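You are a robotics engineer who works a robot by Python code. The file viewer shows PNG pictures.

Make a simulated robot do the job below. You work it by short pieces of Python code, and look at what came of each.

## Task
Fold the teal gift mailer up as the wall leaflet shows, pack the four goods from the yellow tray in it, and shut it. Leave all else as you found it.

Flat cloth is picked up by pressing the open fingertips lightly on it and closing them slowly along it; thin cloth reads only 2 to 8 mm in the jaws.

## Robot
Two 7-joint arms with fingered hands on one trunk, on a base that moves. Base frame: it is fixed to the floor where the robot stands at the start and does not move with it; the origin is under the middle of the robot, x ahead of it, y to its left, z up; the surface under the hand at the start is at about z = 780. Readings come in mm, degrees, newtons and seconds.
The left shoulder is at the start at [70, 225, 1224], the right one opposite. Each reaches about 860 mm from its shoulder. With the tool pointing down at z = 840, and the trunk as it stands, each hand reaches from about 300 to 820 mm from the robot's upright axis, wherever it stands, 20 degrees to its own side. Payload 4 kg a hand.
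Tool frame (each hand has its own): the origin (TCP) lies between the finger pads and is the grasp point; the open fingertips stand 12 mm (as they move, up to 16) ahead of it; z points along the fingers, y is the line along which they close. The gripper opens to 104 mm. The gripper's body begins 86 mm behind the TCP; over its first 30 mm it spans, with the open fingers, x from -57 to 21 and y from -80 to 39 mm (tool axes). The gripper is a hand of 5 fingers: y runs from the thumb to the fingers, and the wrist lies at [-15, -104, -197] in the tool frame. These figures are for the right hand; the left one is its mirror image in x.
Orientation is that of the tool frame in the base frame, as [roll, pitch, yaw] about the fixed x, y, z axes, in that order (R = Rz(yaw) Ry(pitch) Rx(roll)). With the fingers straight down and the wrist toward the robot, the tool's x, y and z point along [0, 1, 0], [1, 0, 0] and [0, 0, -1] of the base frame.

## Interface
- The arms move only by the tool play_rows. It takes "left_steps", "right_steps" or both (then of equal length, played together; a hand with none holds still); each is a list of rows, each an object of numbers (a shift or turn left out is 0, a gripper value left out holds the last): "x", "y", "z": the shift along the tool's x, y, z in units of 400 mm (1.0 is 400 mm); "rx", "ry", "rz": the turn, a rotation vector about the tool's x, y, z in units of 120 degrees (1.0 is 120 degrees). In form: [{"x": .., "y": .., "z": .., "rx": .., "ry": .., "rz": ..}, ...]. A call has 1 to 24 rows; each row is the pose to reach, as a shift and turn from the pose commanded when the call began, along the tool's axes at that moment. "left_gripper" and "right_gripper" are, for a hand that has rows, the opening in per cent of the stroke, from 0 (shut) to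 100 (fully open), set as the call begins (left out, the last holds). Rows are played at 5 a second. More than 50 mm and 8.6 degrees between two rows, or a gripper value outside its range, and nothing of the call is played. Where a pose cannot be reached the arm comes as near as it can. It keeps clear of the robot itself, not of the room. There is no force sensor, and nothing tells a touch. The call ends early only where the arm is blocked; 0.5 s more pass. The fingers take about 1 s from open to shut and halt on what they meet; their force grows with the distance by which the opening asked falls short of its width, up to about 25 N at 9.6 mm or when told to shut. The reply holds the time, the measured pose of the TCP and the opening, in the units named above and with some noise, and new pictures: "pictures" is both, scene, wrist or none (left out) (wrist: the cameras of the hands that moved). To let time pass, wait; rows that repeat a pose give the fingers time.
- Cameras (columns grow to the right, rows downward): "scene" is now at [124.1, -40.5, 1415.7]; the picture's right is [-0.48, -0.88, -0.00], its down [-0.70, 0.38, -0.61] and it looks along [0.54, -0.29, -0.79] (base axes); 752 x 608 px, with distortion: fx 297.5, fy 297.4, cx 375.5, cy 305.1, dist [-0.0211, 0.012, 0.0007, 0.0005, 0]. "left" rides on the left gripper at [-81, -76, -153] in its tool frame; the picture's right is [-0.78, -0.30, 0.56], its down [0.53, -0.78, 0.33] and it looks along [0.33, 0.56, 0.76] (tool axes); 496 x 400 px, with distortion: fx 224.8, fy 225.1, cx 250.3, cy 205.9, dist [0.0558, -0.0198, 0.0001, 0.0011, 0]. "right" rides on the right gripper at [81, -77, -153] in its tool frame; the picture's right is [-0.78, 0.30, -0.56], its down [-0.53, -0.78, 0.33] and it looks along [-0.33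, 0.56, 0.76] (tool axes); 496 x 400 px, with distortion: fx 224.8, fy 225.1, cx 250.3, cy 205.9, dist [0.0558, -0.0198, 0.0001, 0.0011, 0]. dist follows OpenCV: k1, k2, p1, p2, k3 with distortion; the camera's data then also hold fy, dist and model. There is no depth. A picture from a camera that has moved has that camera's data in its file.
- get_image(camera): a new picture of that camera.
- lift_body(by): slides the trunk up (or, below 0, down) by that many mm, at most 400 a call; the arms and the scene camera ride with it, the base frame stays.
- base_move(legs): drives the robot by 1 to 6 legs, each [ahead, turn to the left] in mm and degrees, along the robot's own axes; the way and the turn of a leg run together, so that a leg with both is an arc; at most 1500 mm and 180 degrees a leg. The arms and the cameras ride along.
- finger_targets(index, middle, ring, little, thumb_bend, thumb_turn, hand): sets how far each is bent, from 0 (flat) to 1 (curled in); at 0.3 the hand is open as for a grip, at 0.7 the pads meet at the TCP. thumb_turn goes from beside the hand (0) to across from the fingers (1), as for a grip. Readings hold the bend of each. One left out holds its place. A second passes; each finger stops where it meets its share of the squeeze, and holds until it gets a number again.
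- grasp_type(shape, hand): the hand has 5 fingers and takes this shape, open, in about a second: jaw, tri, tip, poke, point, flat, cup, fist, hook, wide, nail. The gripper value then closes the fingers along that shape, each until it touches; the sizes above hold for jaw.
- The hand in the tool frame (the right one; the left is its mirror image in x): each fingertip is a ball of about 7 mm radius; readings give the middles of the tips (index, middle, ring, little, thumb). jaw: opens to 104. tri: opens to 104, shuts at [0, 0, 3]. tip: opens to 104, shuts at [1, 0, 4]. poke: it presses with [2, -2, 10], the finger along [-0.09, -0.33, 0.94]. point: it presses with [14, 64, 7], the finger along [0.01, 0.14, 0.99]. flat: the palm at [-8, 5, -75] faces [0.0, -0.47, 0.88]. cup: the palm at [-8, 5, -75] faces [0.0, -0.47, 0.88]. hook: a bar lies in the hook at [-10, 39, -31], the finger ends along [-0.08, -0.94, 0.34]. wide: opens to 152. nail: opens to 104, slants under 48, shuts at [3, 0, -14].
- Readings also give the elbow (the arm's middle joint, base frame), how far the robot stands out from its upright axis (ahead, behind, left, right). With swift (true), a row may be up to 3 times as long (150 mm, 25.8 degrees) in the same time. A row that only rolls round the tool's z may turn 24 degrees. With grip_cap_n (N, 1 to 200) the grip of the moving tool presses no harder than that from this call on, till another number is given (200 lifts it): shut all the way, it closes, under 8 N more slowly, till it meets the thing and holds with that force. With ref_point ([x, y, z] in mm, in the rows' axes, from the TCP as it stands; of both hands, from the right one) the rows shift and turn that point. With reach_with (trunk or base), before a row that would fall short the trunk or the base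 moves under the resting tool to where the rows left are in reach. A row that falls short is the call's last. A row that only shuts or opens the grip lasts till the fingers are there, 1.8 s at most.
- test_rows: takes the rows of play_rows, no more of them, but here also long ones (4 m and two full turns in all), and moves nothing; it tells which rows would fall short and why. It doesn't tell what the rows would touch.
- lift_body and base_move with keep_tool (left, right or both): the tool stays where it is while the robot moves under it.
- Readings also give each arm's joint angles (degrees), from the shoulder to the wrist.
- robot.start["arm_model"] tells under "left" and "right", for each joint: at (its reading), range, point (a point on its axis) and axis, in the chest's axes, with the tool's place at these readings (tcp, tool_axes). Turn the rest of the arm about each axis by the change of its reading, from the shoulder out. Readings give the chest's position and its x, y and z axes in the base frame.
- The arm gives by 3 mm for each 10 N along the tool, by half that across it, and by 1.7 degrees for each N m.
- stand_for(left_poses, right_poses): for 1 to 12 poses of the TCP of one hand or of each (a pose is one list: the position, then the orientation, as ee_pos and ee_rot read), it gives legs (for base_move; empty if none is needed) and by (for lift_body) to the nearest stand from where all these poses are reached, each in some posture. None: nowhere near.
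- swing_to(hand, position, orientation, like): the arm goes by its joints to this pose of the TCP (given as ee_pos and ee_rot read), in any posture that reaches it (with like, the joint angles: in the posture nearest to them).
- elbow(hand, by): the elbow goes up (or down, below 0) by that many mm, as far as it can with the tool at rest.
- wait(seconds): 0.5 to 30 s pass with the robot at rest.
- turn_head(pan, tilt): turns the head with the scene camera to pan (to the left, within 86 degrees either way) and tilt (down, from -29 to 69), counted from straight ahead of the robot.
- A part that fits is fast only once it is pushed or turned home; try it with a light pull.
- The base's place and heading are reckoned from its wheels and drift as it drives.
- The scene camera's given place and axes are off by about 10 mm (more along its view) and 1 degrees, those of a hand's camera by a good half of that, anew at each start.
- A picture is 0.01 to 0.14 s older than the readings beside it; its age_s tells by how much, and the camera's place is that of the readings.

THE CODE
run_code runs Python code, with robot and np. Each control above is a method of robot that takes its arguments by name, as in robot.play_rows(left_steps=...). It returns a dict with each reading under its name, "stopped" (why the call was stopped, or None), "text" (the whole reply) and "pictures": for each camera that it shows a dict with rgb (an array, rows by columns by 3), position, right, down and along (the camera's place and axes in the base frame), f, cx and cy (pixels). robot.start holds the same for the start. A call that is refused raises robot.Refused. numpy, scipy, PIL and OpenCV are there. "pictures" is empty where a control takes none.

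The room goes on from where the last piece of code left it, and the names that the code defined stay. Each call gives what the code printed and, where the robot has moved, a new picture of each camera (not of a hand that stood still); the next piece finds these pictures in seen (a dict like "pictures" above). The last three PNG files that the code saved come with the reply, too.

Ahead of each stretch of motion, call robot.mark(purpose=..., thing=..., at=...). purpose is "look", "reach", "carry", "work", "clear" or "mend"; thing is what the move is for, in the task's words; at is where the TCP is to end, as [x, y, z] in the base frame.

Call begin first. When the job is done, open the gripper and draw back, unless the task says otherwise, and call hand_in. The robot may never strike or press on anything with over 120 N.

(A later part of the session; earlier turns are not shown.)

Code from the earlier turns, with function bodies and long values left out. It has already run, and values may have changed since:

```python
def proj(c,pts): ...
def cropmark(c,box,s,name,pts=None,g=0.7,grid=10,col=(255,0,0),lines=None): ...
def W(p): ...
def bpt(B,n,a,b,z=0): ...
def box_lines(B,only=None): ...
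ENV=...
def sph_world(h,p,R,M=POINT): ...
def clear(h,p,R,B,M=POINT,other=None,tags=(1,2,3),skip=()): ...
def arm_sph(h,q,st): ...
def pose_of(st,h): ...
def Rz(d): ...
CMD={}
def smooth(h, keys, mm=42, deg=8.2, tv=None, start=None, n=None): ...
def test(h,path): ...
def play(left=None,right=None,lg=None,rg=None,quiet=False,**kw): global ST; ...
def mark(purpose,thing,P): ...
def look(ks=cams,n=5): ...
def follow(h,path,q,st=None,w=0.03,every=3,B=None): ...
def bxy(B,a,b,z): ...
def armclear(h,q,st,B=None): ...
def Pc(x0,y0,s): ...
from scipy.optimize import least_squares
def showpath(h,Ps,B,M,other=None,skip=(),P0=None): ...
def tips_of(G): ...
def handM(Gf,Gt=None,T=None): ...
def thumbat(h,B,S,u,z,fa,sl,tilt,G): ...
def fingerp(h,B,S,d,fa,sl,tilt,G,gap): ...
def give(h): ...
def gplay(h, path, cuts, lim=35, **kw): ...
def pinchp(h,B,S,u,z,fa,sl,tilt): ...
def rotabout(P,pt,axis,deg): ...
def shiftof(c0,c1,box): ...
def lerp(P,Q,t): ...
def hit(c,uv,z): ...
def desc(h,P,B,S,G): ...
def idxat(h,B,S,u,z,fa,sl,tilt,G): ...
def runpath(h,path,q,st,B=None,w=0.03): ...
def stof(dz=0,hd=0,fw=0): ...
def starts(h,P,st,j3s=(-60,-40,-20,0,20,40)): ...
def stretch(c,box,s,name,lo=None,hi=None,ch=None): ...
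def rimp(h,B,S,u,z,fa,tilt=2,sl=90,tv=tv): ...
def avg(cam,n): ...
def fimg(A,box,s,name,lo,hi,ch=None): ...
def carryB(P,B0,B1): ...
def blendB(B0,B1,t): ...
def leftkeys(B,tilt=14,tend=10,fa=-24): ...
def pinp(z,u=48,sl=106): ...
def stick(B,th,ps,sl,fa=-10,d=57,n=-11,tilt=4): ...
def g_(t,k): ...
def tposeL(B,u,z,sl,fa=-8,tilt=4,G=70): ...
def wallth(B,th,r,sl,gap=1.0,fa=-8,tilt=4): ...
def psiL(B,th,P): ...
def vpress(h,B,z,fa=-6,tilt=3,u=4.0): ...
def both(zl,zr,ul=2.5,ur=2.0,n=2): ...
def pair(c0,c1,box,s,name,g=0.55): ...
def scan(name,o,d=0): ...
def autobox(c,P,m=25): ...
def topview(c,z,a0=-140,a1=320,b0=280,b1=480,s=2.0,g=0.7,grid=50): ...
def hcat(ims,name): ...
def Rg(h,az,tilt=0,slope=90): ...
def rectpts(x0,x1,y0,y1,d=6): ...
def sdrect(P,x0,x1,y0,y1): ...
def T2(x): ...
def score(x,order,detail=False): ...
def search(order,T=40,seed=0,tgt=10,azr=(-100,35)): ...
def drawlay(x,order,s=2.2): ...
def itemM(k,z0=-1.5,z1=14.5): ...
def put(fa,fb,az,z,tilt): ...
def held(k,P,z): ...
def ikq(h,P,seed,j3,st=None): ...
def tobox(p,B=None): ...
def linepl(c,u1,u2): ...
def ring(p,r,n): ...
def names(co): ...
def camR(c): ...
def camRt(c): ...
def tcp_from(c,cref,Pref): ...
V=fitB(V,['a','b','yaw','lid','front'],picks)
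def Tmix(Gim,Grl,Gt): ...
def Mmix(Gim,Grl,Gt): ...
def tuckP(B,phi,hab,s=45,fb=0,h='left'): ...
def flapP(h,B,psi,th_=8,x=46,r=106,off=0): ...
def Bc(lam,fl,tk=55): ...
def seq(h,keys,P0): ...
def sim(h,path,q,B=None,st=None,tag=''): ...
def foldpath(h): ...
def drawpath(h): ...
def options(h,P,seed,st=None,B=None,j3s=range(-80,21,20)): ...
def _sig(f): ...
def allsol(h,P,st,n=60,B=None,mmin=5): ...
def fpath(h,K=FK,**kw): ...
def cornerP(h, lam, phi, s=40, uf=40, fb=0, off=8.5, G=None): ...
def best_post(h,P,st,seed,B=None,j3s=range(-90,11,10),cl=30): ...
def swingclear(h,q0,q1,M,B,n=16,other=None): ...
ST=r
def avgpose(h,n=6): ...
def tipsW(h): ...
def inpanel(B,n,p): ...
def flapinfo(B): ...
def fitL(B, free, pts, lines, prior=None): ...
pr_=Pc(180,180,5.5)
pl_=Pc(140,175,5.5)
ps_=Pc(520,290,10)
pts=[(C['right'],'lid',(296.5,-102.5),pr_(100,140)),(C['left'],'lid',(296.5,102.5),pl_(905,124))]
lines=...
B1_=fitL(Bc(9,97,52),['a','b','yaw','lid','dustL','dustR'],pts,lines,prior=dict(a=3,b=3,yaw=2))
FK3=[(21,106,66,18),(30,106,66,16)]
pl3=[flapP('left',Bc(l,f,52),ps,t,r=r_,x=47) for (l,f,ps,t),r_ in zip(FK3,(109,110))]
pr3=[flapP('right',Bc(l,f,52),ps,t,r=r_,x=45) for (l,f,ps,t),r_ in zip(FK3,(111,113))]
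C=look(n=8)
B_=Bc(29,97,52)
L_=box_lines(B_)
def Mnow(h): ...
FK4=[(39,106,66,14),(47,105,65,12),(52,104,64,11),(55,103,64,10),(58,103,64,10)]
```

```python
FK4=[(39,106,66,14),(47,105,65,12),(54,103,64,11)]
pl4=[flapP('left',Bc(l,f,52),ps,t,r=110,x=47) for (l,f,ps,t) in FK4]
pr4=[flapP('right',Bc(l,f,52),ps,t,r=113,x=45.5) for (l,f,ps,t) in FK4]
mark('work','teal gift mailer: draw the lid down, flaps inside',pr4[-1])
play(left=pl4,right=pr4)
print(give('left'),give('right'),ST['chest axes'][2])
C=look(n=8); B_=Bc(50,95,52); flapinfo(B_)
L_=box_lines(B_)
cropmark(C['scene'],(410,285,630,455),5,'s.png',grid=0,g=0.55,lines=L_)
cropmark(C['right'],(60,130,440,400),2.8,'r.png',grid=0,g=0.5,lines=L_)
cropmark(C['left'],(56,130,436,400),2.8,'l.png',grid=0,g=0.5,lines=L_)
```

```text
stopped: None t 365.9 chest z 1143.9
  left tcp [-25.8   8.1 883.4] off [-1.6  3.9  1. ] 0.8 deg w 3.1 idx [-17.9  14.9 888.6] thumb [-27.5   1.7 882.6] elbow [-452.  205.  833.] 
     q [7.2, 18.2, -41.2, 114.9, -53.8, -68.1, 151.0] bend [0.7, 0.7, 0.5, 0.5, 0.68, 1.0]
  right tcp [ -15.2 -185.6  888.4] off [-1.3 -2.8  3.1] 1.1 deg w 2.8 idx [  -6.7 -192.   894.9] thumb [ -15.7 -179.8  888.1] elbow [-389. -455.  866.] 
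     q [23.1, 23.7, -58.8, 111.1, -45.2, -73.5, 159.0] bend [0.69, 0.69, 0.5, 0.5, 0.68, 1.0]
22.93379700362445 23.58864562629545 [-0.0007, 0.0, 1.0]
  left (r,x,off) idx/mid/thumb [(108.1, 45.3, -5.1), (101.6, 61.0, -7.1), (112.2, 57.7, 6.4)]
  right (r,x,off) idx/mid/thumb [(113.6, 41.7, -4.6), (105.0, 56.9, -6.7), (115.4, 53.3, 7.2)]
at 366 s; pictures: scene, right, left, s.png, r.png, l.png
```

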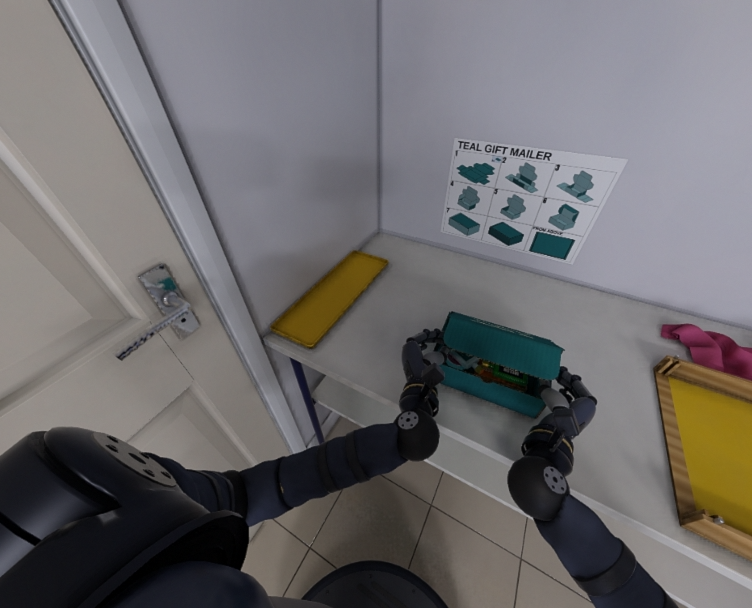

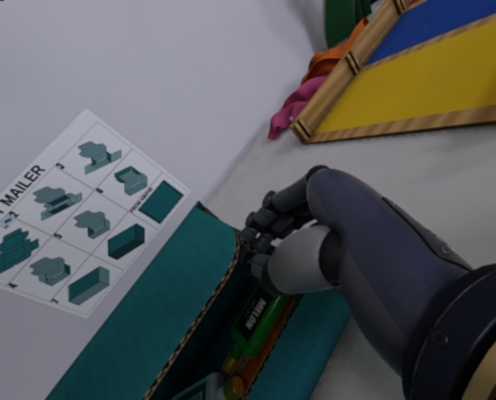

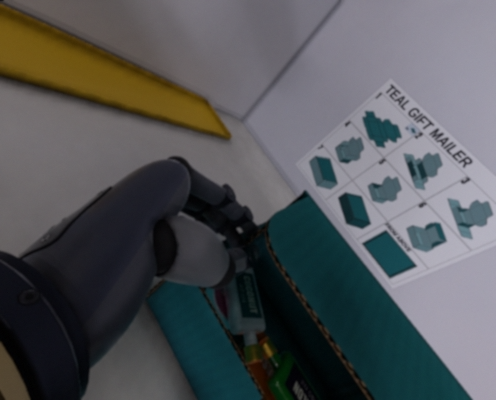

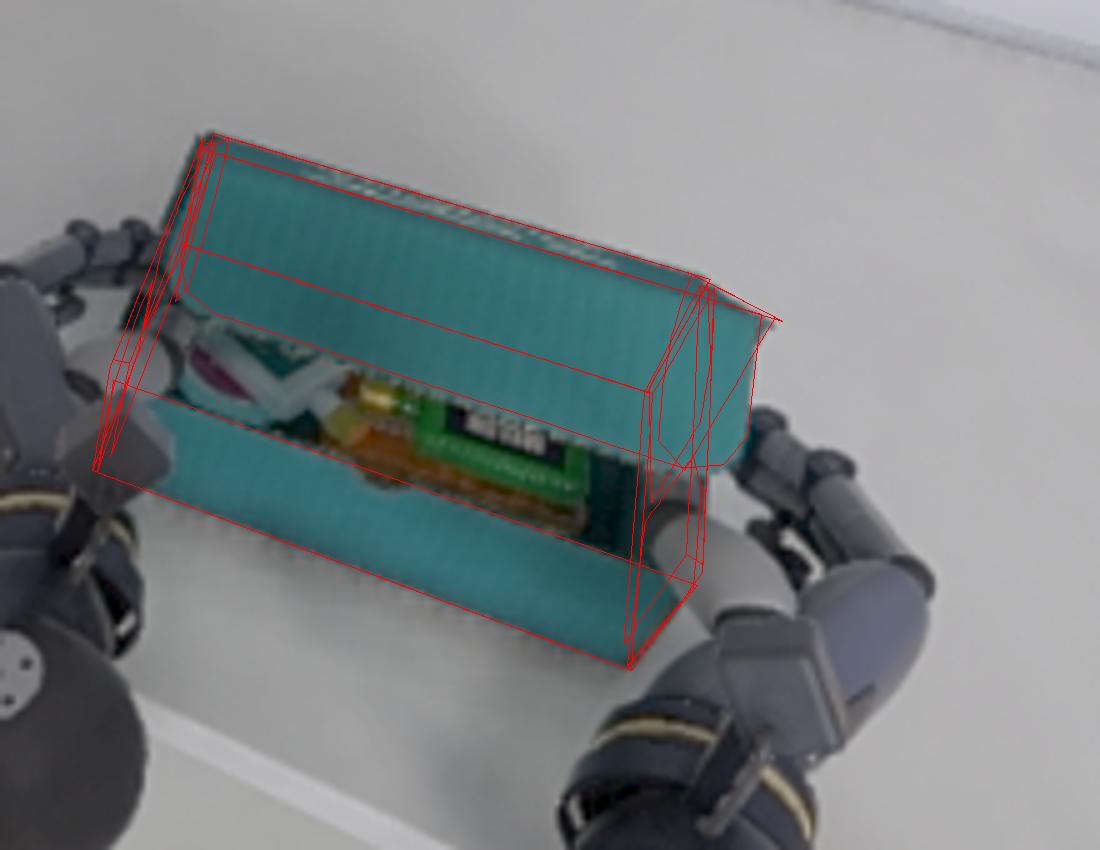

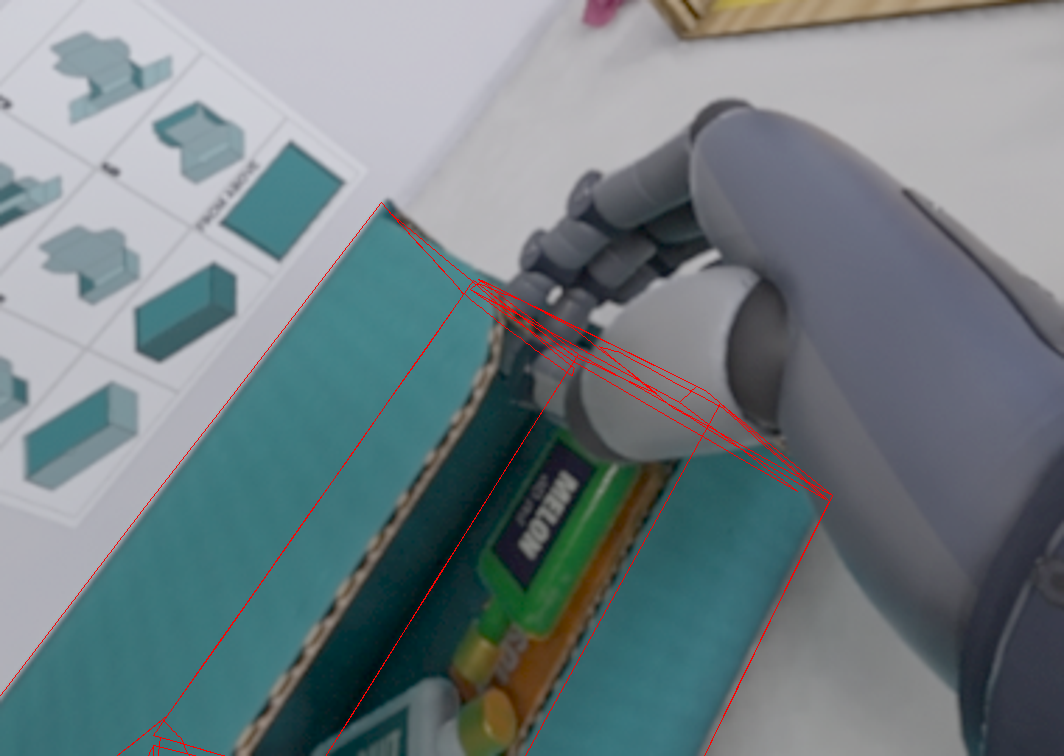

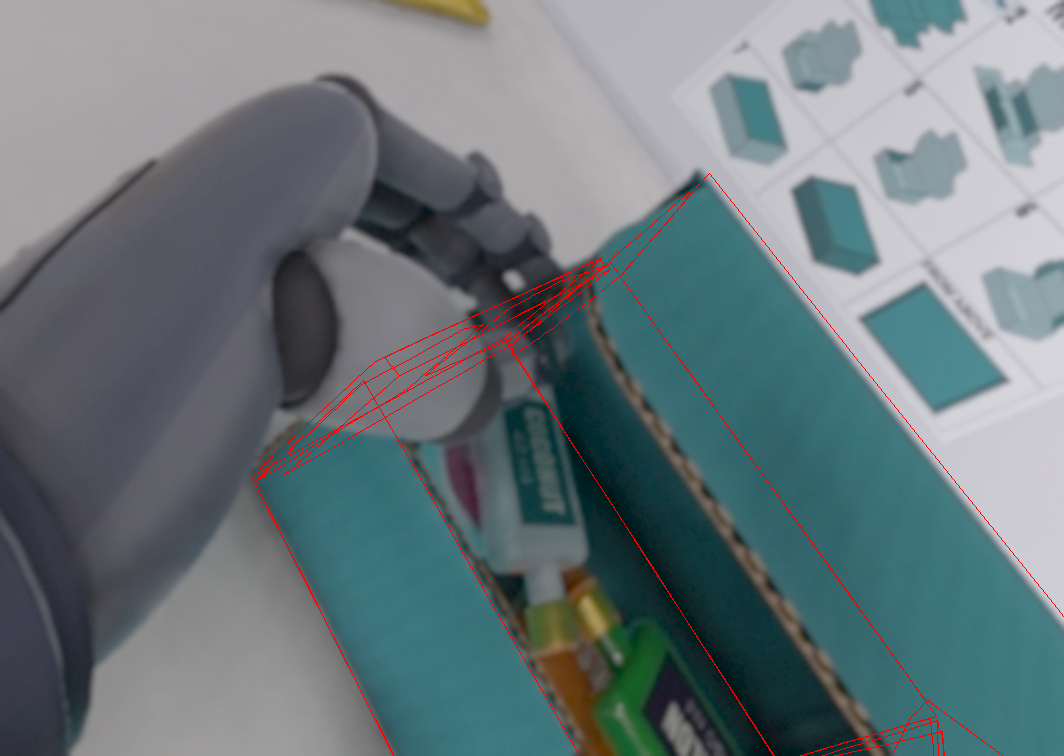

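```python
THL=np.array([0.4,-32.6,2.9])
def thumbP(lam,phi,s,slope=75,fb=0,off=8.5,B=None,dz=0):
    B_=dict(V if B is None else B,lid=lam+4.4,tuck=phi); R=Rg('left',B_['yaw'],0,slope)
    return (bpt(B_,'tuck',296.5+s,fb,-off)-R@THL+np.array([0,0,dz]),R)
Bn=Bc(50,89,52); M66=handM(66)
Pt=thumbP(50,52,47,off=12); print(tobox(Pt[0]).round(),clear('left',*Pt,Bn,M66,tags=(0,1,2,3)))
P0_=CMD['left']; zt=P0_[1][:,2]; Rb_=Rz(V['yaw'])
k0=(P0_[0]+Rb_@np.array([-3,6,2]),P0_[1])
k1=(bxy(V,-100,118,122),lerp(P0_,Pt,0.08)[1])
k2=(bxy(V,-138,105,190),lerp(P0_,Pt,0.4)[1])
k3=(bxy(V,-95,45,228),lerp(P0_,Pt,0.75)[1])
k4=(Pt[0]+np.array([-3,2,22]),lerp(P0_,Pt,0.97)[1])
pa=[k0,(k0[0]+Rb_@np.array([-5,2,1]),k0[1])]; pa+=smooth('left',[k1,k2,k3,k4,Pt],start=pa[-1],mm=42,deg=8.3)
SR=sph_world('right',*CMD['right'],Mnow('right')); SR=np.r_[SR,arm_sph('right',np.array(ST['right_joint angles']),ST)]
showpath('left',pa,Bn,[handM(30),handM(50)]+[M66]*30,other=SR)
q1,_=follow('left',pa,np.array(ST['left_joint angles']),B=Bn,every=2)
print(test('left',pa))
```

```text
[-50.  -0. 183.] [(4.1, 'tuck', 0), (14.7, 'lid', 0), (64.4, 'dustL', 0)]
   0 [-27.  10. 884.] d 7 0.0 [(-4.9, 'outL', 0), (-4.9, 'rimL', 0)]
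   1 [-33.  12. 885.] d 5 0.0 [(5.0, 'outL', 0), (5.0, 'rimL', 0)]
   2 [-59.  19. 891.] d 28 3.0 [(23.3, 'outL', 0), (23.3, 'rimL', 0)]
   3 [-91.  25. 904.] d 35 6.3 [(33.2, 'tuck', 0), (42.2, 'outL', 0)]
   4 [-106.   23.  921.] d 23 7.9 [(35.4, 'tuck', 0), (61.3, 'outL', 0)]
   5 [-117.   18.  942.] d 24 7.9 [(38.9, 'tuck', 0), (71.7, 'lid', 0)]
   6 [-123.   13.  961.] d 21 7.9 [(45.1, 'tuck', 0), (76.8, 'lid', 0)]
   7 [-123.    5.  975.] d 15 7.9 [(49.2, 'tuck', 0), (78.4, 'lid', 0)]
   8 [-114.   -7.  987.] d 19 7.9 [(50.3, 'tuck', 0), (75.1, 'lid', 0)]
   9 [-101.  -22.  998.] d 23 7.9 [(53.3, 'tuck', 0), (70.3, 'lid', 0)]
   10 [ -86.  -39. 1005.] d 24 7.9 [(57.4, 'tuck', 0), (65.8, 'lid', 0)]
   11 [ -70.  -55. 1006.] d 22 7.9 [(52.6, 'tuck', 0), (59.1, 'lid', 0)]
   12 [-50. -74. 999.] d 29 7.9 [(42.6, 'tuck', 0), (47.8, 'lid', 0)]
   13 [-34. -87. 986.] d 25 7.9 [(27.9, 'tuck', 0), (35.8, 'lid', 0)]
   14 [-29. -90. 962.] d 25 3.9 [(4.1, 'tuck', 0), (14.7, 'lid', 0)]
   0 [  5.  16. -38. 116. -54. -65. 148.] err 0.0 elbow [-467.  194.  826.] (38, 'torso')
   2 [ -3.  15. -34. 123. -54. -62. 140.] err 0.0 elbow [-509.  189.  822.] (32, 'torso')
   4 [ -7.  19. -33. 137. -45. -67. 117.] err 0.0 elbow [-528.  212.  828.] (41, 'torso')
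   6 [  2.  18. -34. 143. -32. -81.  92.] err 34.4 elbow [-484.  207.  828.] (42, 'torso')
   8 [ 15.  12. -33. 143. -23. -96.  71.] err 27.5 elbow [-409.  173.  835.] (37, 'torso')
   10 [  29.    5.  -34.  137.  -17. -107.   55.] err 0.0 elbow [-335.  131.  864.] (37, 'torso')
   12 [  39.    1.  -36.  123.  -12. -109.   45.] err 0.0 elbow [-292.  107.  896.] (41, 'torso')
   14 [  41.    2.  -40.  113.   -9. -106.   40.] err 0.0 elbow [-283.  109.  904.] (44, 'torso')
left hand would fall short: row 7, 8, 9, 10 (row 7: joint 4 at its end (1 is at the shoulder); short by 15.0 mm and 5.0 degrees; another posture of the arm reaches the last pose; with reach_with the robot looks for a place from which the rows are in reach)
at 366 s; pictures: scene
```

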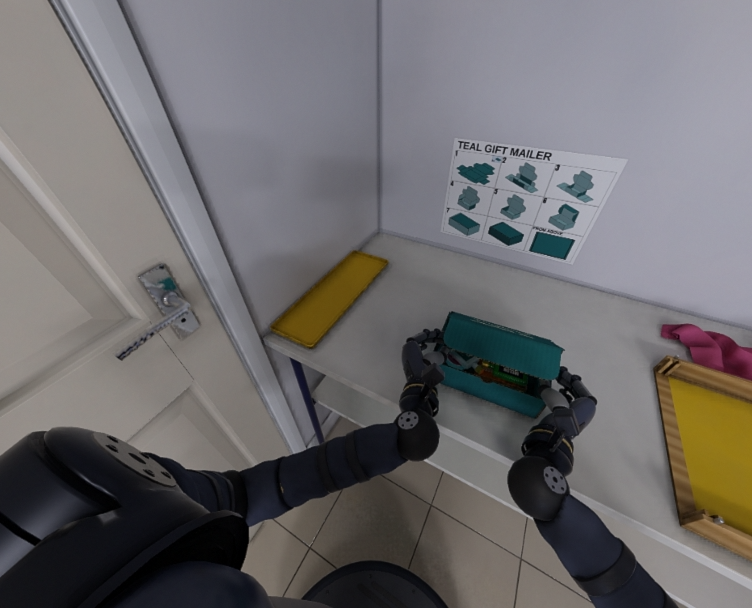

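```python
Pt=thumbP(50,52,47,slope=68,off=12)
k0=(P0_[0]+Rb_@np.array([-4,6,2]),P0_[1]); k0b=(k0[0]+Rb_@np.array([-8,3,2]),k0[1])
k1=(bxy(V,-72,122,116),lerp(P0_,Pt,0.03)[1])
k2=(bxy(V,-72,150,160),lerp(P0_,Pt,0.2)[1])
k3=(bxy(V,-52,95,212),lerp(P0_,Pt,0.58)[1])
k4=(Pt[0]+np.array([0,12,24]),lerp(P0_,Pt,0.93)[1])
pa=[k0,k0b]; pa+=smooth('left',[k1,k2,k3,k4,Pt],start=pa[-1],mm=42,deg=8.3)
showpath('left',pa,Bn,[handM(35),handM(55)]+[M66]*30,other=SR)
q1,_=follow('left',pa,np.array(ST['left_joint angles']),B=Bn,every=2)
print(test('left',pa))
for p in pa[:5]: print(clear('left',*p,Bn,M66,tags=(0,1,2,3),skip=('outL','rimL','inL','earFL','earBL')))
```

```text
0 [-28.  10. 884.] d 7 0.0 [(-3.3, 'outL', 0), (-3.3, 'rimL', 0)]
   1 [-37.  12. 886.] d 9 0.0 [(8.3, 'outL', 0), (8.3, 'rimL', 0)]
   2 [-59.  29. 893.] d 29 2.5 [(30.6, 'front', 0), (31.1, 'dustL', 0)]
   3 [-61.  50. 916.] d 31 8.1 [(22.6, 'tuck', 0), (38.9, 'dustL', 0)]
   4 [-61.  59. 940.] d 25 8.2 [(20.2, 'tuck', 0), (50.3, 'dustL', 0)]
   5 [-57.  53. 957.] d 19 8.2 [(17.3, 'tuck', 0), (49.4, 'lid', 0)]
   6 [-50.  40. 973.] d 22 8.2 [(17.8, 'tuck', 0), (44.7, 'lid', 0)]
   7 [-43.  23. 985.] d 22 8.2 [(23.8, 'tuck', 0), (43.5, 'lid', 0)]
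   8 [-38.   6. 990.] d 19 8.2 [(27.0, 'tuck', 0), (41.7, 'lid', 0)]
   9 [-35. -13. 990.] d 19 8.2 [(26.2, 'tuck', 0), (37.4, 'lid', 0)]
   10 [-33. -36. 990.] d 23 8.2 [(25.9, 'tuck', 0), (39.5, 'lid', 0)]
   11 [-31. -60. 990.] d 24 8.2 [(26.0, 'tuck', 0), (42.6, 'lid', 0)]
   12 [-31. -80. 989.] d 20 8.2 [(26.0, 'tuck', 0), (42.7, 'lid', 0)]
   13 [-31. -90. 965.] d 26 5.6 [(4.0, 'tuck', 0), (19.8, 'lid', 0)]
   0 [  5.  16. -38. 116. -54. -65. 148.] err 0.0 elbow [-468.  194.  826.] (38, 'torso')
   2 [ -3.  16. -32. 123. -53. -61. 140.] err 0.0 elbow [-511.  196.  823.] (35, 'torso')
   4 [  1.  23. -26. 134. -33. -67. 114.] err 0.0 elbow [-486.  238.  838.] (55, 'torso')
   6 [ 13.  24. -28. 136. -21. -78.  93.] err 0.0 elbow [-422.  240.  851.] (63, 'torso')
   8 [ 26.  21. -33. 133. -14. -89.  77.] err 0.0 elbow [-357.  219.  871.] (66, 'torso')
   10 [ 36.  16. -40. 128. -11. -97.  64.] err 0.0 elbow [-310.  189.  892.] (64, 'torso')
   12 [  44.    9.  -46.  120.   -8. -104.   53.] err 0.0 elbow [-272.  151.  919.] (62, 'torso')
   13 [  44.    9.  -49.  117.   -8. -103.   50.] err 0.0 elbow [-273.  148.  917.] (60, 'torso')
every row is in reach
[(14.9, 'dustL', 0), (24.9, 'front', 0), (28.6, 'tuck', 2)]
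[(17.8, 'dustL', 0), (25.9, 'front', 0), (30.1, 'tuck', 1)]
[(30.6, 'front', 0), (31.1, 'dustL', 0), (31.5, 'tuck', 0)]
[(22.6, 'tuck', 0), (38.9, 'dustL', 0), (50.7, 'front', 0)]
[(20.2, 'tuck', 0), (50.3, 'dustL', 0), (53.6, 'lid', 0)]
at 366 s; pictures: scene
```

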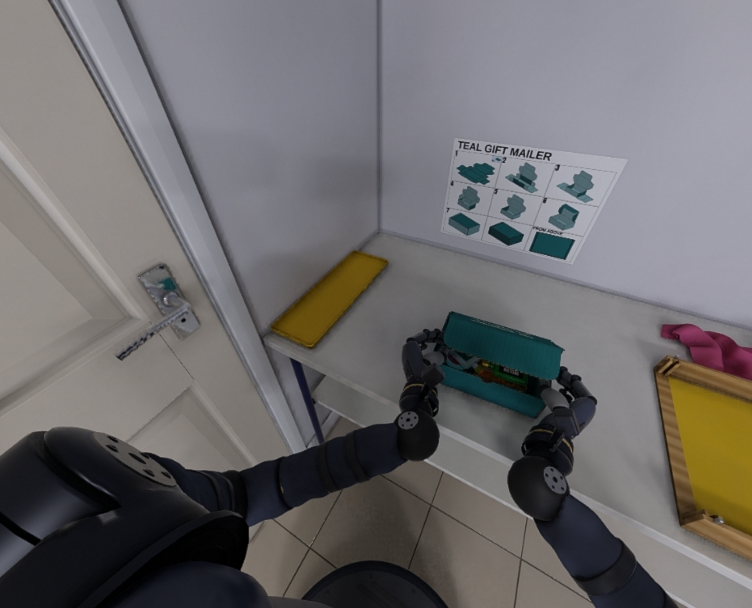

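```python
pr5=[flapP('right',Bc(54,f,52),64,11,r=113,x=45.5) for f in (98,94)]
mark('clear','teal gift mailer: left dust flap',pa[4])
play(left=pa[:5],right=pr5,lg=34)
print(armclear('left',np.array(ST['left_joint angles']),ST,Bn),give('right'),ST['chest axes'][2])
C=look(n=8); flapinfo(Bn)
L_=box_lines(Bn)
cropmark(C['scene'],(410,285,630,455),5,'s.png',grid=0,g=0.55,lines=L_)
cropmark(C['right'],(60,130,440,400),2.8,'r.png',grid=0,g=0.5,lines=L_)
cropmark(C['left'],(116,130,496,400),2.8,'l.png',grid=0,g=0.5,lines=L_)
```

```text
stopped: None t 367.4 chest z 1143.5
  left tcp [-63.   59.8 940.5] off [-2.2  1.2  0.5] 0.1 deg w 54.2 idx [-41.1  82.7 950.6] thumb [-78.4  28.9 933.2] elbow [-451.  296.  872.] 
     q [8.5, 35.6, -36.9, 134.9, -32.3, -74.4, 127.0] bend [0.5, 0.5, 0.42, 0.42, 0.48, 1.0]
  right tcp [ -13.3 -188.1  886. ] off [0.8 1.7 1.6] 0.2 deg w 0.0 idx [  -6.8 -192.5  893.3] thumb [ -15.7 -181.2  885.8] elbow [-399. -453.  858.] 
     q [20.3, 23.2, -55.4, 111.7, -45.3, -70.4, 156.6] bend [0.71, 0.71, 0.5, 0.5, 0.67, 1.0]
[(84, 'torso'), (89, 'handle')] 14.63963816206493 [-0.0001, 0.0003, 1.0]
  left (r,x,off) idx/mid/thumb [(162.4, 11.5, -70.1), (155.8, 25.9, -76.7), (182.3, 50.0, -18.1)]
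  right (r,x,off) idx/mid/thumb [(112.5, 43.3, -0.7), (105.4, 59.0, -1.7), (114.0, 54.1, 11.3)]
at 367 s; pictures: scene, left, s.png, r.png, l.png
```

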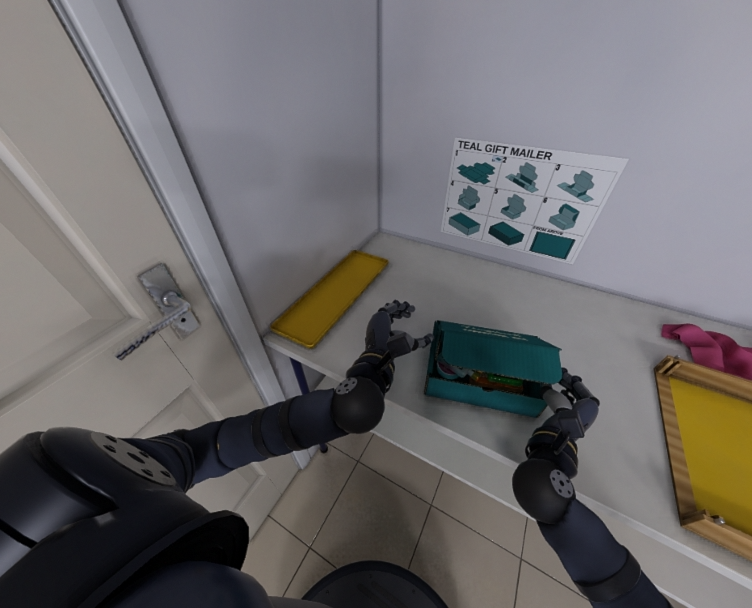

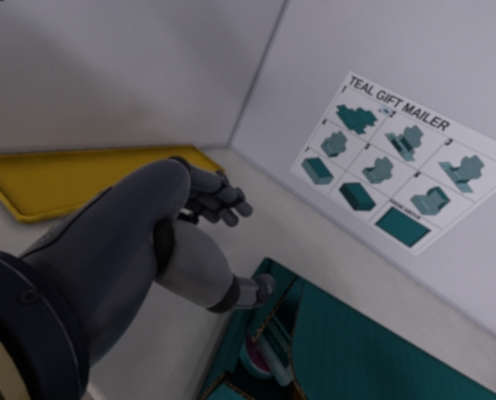

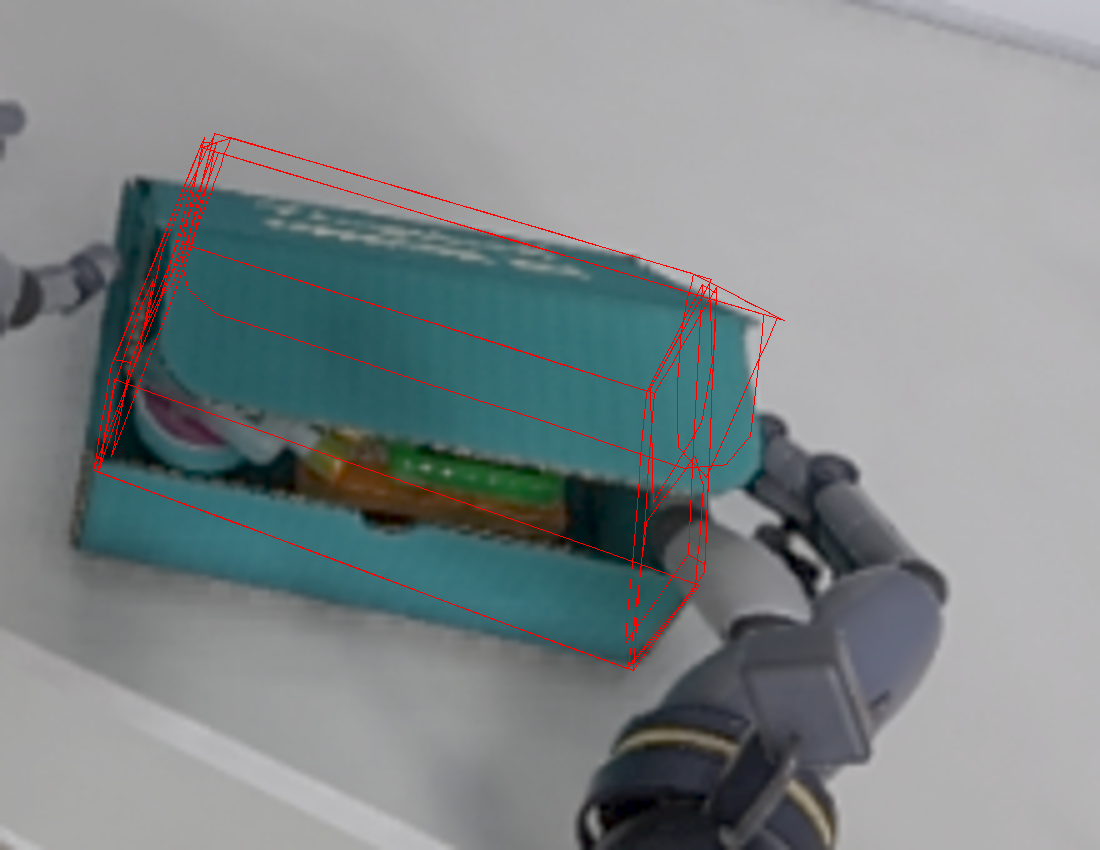

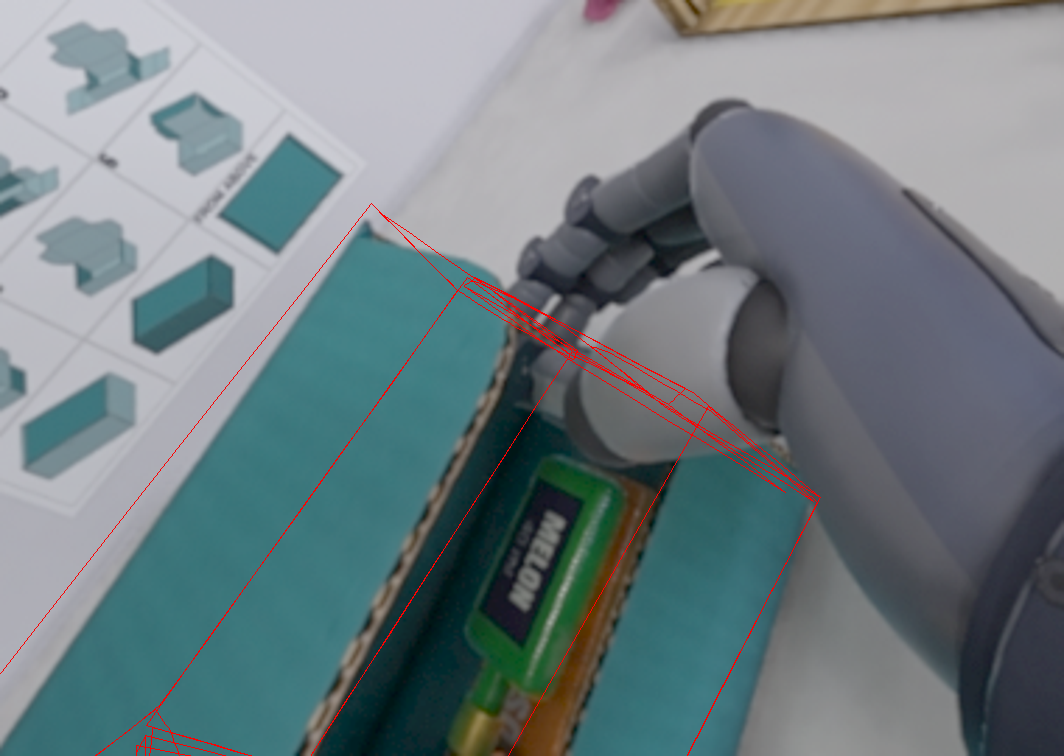

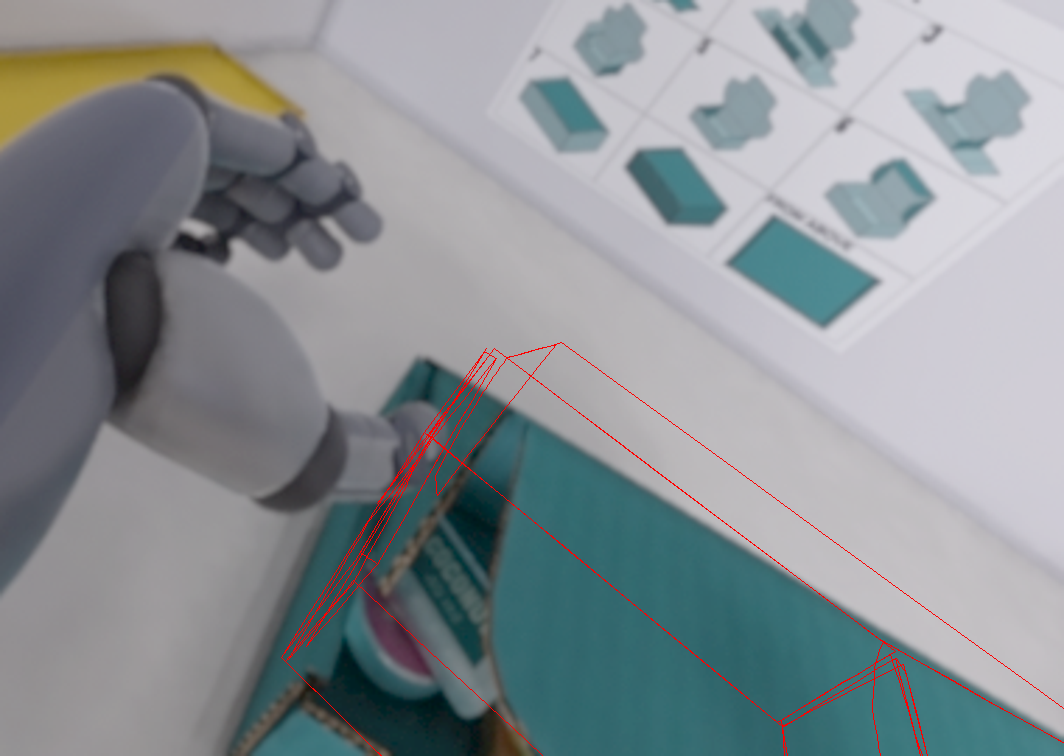

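```python
ps_=Pc(410,285,5); pr_=Pc(60,130,2.8); pl_=Pc(116,130,2.8)
pts=[(C['scene'],'front',(-74.5,111),ps_(79,546)),(C['scene'],'front',(-74.5,-111),ps_(638,660)),(C['scene'],'lid',(296.5,-102.5),ps_(755,318)),(C['scene'],'lid',(296.5,102.5),ps_(160,229)),
     (C['scene'],'back',(149.7,-110.5),ps_(637,256)),(C['scene'],'back',(149.7,110.5),ps_(138,180)),
     (C['right'],'lid',(296.5,-102.5),pr_(367,223)),(C['left'],'back',(149.7,110.5),pl_(425,359)),(C['left'],'front',(-149,111),pl_(305,690))]
lines=[(C['scene'],'tuck',(364,78),(364,-78),ps_(260,412)),(C['scene'],'tuck',(364,78),(364,-78),ps_(640,488)),(C['right'],'tuck',(364,78),(364,-78),pr_(410,550)),(C['right'],'lid',(296.5,102.5),(296.5,-102.5),pr_(100,610)),(C['right'],'front',(-149,111),(-149,-111),pr_(615,660)),(C['left'],'lid',(296.5,102.5),(296.5,-102.5),pl_(800,586))]
B2_=fitL(dict(Bn,yaw=14,a=0,b=-80),['a','b','yaw','lid','tuck','roll','dz'],pts,lines,prior=dict(roll=3,dz=2))
B2_=fitL(dict(Bn,yaw=14,a=0,b=-80),['a','b','yaw','lid','tuck'],pts,lines)
L_=box_lines(B2_); flapinfo(B2_)
cropmark(C['scene'],(410,300,590,430),6,'s.png',grid=0,g=0.5,lines=L_)
cropmark(C['left'],(180,240,340,400),6,'l.png',grid=0,g=0.45)
cropmark(C['scene'],(415,310,485,385),13,'r.png',grid=0,g=0.45)
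```

```text
{'a': 0.6, 'b': -76.9, 'yaw': 13.6, 'lid': 55.5, 'tuck': 51.0, 'roll': -0.1, 'dz': -0.7} res [ 0.1 -0.5 -1.9  1.4  0.9  1.3  0.8 -2.5  1.8  1.3  1.1 -1.3 -0.7  3.1  2.6 -0.  -1.3  3.3  1.6  1.4 -0.5 -0.5  2.9  0.5]
{'a': 0.1, 'b': -76.6, 'yaw': 13.6, 'lid': 55.6, 'tuck': 50.7} res [-0.  -0.6 -2.   1.4  1.   1.5  0.8 -2.5  1.8  1.2  1.1 -1.5 -0.6  3.   2.7 -0.4 -1.3  3.4  1.5  1.3 -0.5 -0.3  3.   0.4]
  left (r,x,off) idx/mid/thumb [(125.0, -22.2, -62.4), (117.7, -8.4, -69.6), (152.3, 21.2, -18.1)]
  right (r,x,off) idx/mid/thumb [(113.5, 41.2, -7.8), (106.8, 57.1, -7.9), (113.6, 50.6, 5.4)]
at 367 s; pictures: s.png, l.png, r.png
```

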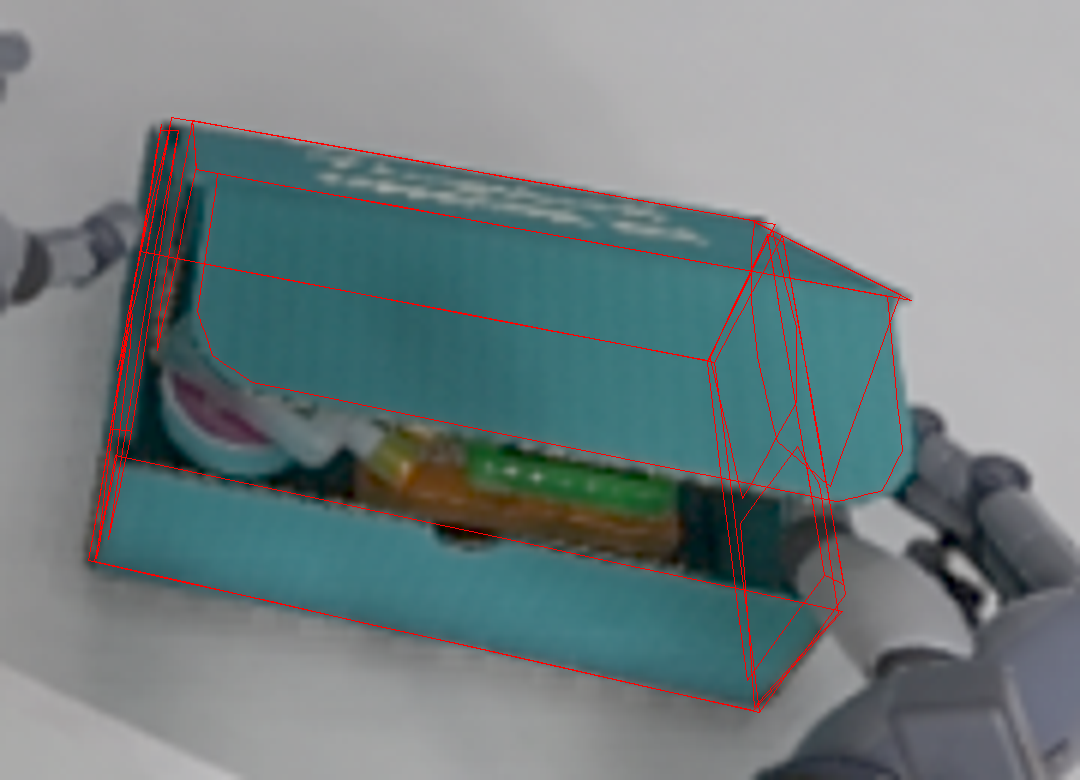

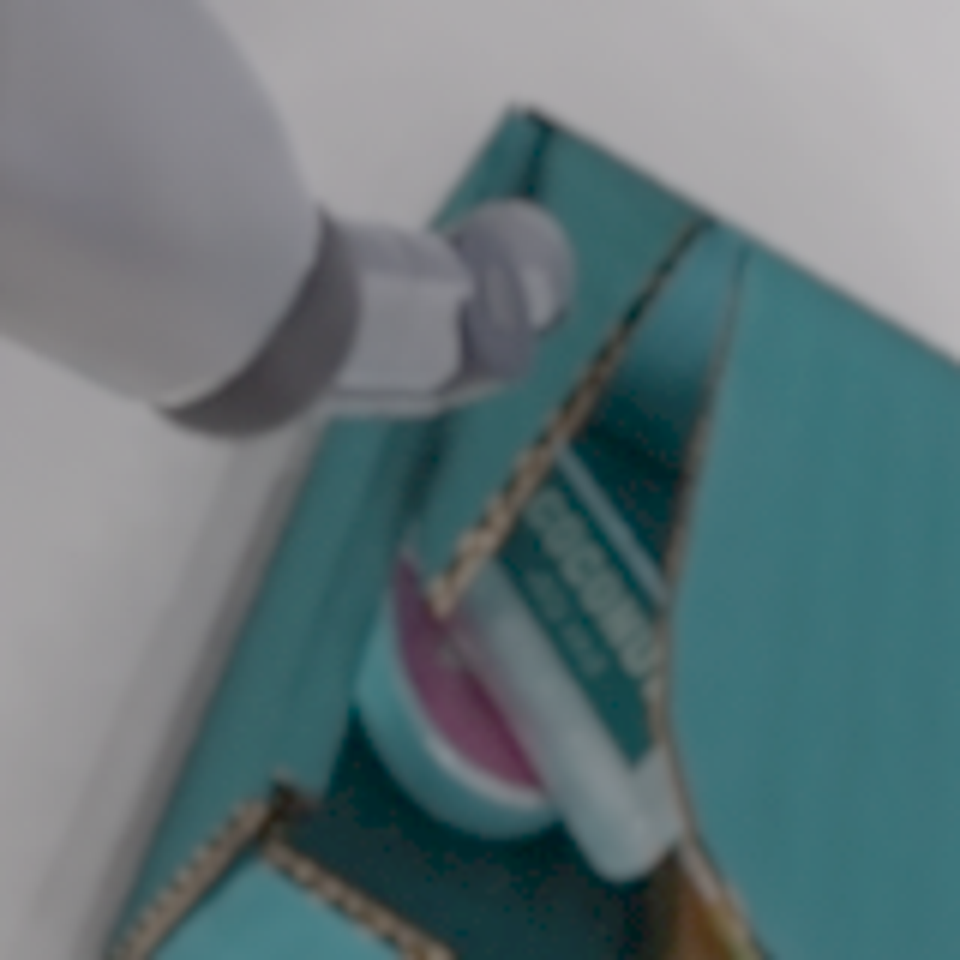

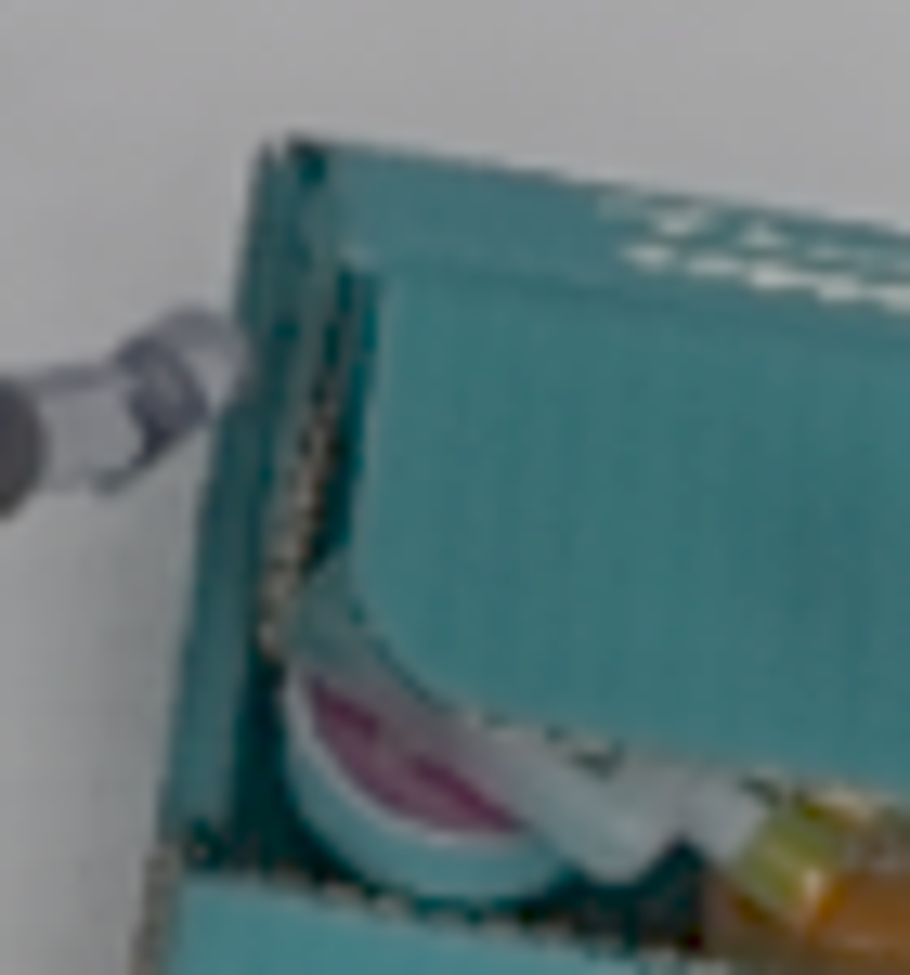

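```python
V.update(a=0.1,b=-76.6,yaw=13.6,tuck=51,dustL=90,dustR=89.5,lid=55.6)
Bn=dict(V); Rb_=Rz(V['yaw'])
def thumbP(lam,phi,s,slope=75,fb=0,off=8.5,B=None,dz=0,dyaw=-4):
    B_=dict(V if B is None else B,lid=lam+4.4,tuck=phi); R=Rg('left',B_['yaw']+dyaw,0,slope)
    return (bpt(B_,'tuck',296.5+s,fb,-off)-R@THL+np.array([0,0,dz]),R)
Pt=thumbP(51.2,51,48,slope=68,off=5.5,fb=3); P0_=CMD['left']
k3=(bxy(V,-40,88,212),lerp(P0_,Pt,0.42)[1])
k4=(Pt[0]+np.array([0,14,30]),lerp(P0_,Pt,0.9)[1]); k5=(Pt[0]+np.array([0,1,9]),Pt[1])
pa=smooth('left',[k3,k4,k5],mm=42,deg=8.3)+[Pt]
SR=np.r_[sph_world('right',*CMD['right'],Mnow('right')),arm_sph('right',np.array(ST['right_joint angles']),ST)]
showpath('left',pa,Bn,M66,other=SR)
q1,_=follow('left',pa,np.array(ST['left_joint angles']),B=Bn,every=2)
print(test('left',pa))
print([c for c in [clear('left',*Pt,None,M66,other=SR,skip=tuple(ENV))]])
# folding stroke
TK=[(51.5,62,47,69),(52,75,45.5,71),(53.5,88,43.5,73),(56,99,42,75),(60,104,41,77),(65,105,40,78),(69,103,39,78)]
pf=[thumbP(l,f,s_,slope=sl,fb=3,off=8.5) for l,f,s_,sl in TK]
showpath('left',pf,[Bc(l,90,f) for l,f,_,_ in TK],M66,P0=Pt,skip=('tuck',))
sim('left',pf,q1,Bc(69,90,100))
```

```text
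0 [-61.  47. 955.] d 19 5.7 [(8.0, 'tuck', 0), (12.2, 'lid', 0)]
   1 [-60.  31. 974.] d 25 8.2 [(12.5, 'tuck', 0), (19.9, 'lid', 0)]
   2 [-60.  14. 986.] d 21 8.2 [(24.3, 'tuck', 0), (30.7, 'lid', 0)]
   3 [-59.  -4. 990.] d 18 8.2 [(27.6, 'tuck', 0), (35.8, 'lid', 0)]
   4 [-58. -22. 990.] d 19 8.2 [(27.3, 'tuck', 0), (37.8, 'lid', 0)]
   5 [-55. -41. 989.] d 19 8.2 [(26.7, 'tuck', 0), (39.3, 'lid', 0)]
   6 [-53. -60. 988.] d 19 8.2 [(26.0, 'tuck', 0), (41.0, 'lid', 0)]
   7 [-52. -77. 985.] d 17 8.2 [(24.4, 'tuck', 0), (42.2, 'lid', 0)]
   8 [-52. -88. 965.] d 22 5.7 [(6.3, 'tuck', 0), (21.8, 'lid', 0)]
   9 [-52. -89. 956.] d 9 0.0 [(-2.5, 'tuck', 0), (13.8, 'lid', 0)]
   0 [ 12.  33. -37. 136. -28. -78. 117.] err 0.0 elbow [-432.  281.  869.] (79, 'torso')
   2 [ 24.  26. -39. 137. -19. -92.  93.] err 0.0 elbow [-370.  245.  874.] (73, 'torso')
   4 [  33.   19.  -43.  133.  -16. -101.   76.] err 0.0 elbow [-324.  204.  885.] (67, 'torso')
   6 [  40.   11.  -47.  126.  -15. -108.   62.] err 0.0 elbow [-288.  160.  903.] (60, 'torso')
   8 [  43.    6.  -51.  119.  -15. -110.   52.] err 0.0 elbow [-278.  131.  910.] (53, 'torso')
   9 [  41.    6.  -50.  118.  -17. -109.   51.] err 0.0 elbow [-286.  128.  902.] (50, 'torso')
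every row is in reach
[[(28.6, 'other', 3)]]
   0 [-50. -88. 949.] d 7 1.0 [(9.3, 'lid', 0), (61.8, 'dustL', 0)]
   1 [-46. -87. 937.] d 13 2.0 [(3.5, 'lid', 0), (58.2, 'dustL', 0)]
   2 [-40. -86. 925.] d 14 2.0 [(-0.2, 'lid', 0), (51.7, 'front', 0)]
   3 [-35. -85. 913.] d 13 2.0 [(-3.1, 'lid', 0), (41.8, 'front', 0)]
   4 [-34. -84. 901.] d 12 2.0 [(-6.9, 'lid', 0), (31.1, 'front', 0)]
   5 [-36. -85. 888.] d 13 1.0 [(-5.9, 'lid', 0), (19.1, 'front', 0)]
   6 [-38. -85. 879.] d 9 0.0 [(-7.4, 'lid', 0), (9.9, 'front', 0)]
 7 rows end [  32.    4.  -44.  110.  -14. -101.   48.] elbow [-321.  119.  873.] margin 7 (37, 'torso') dq 2 min|j6| 101
at 367 s; pictures: scene
```

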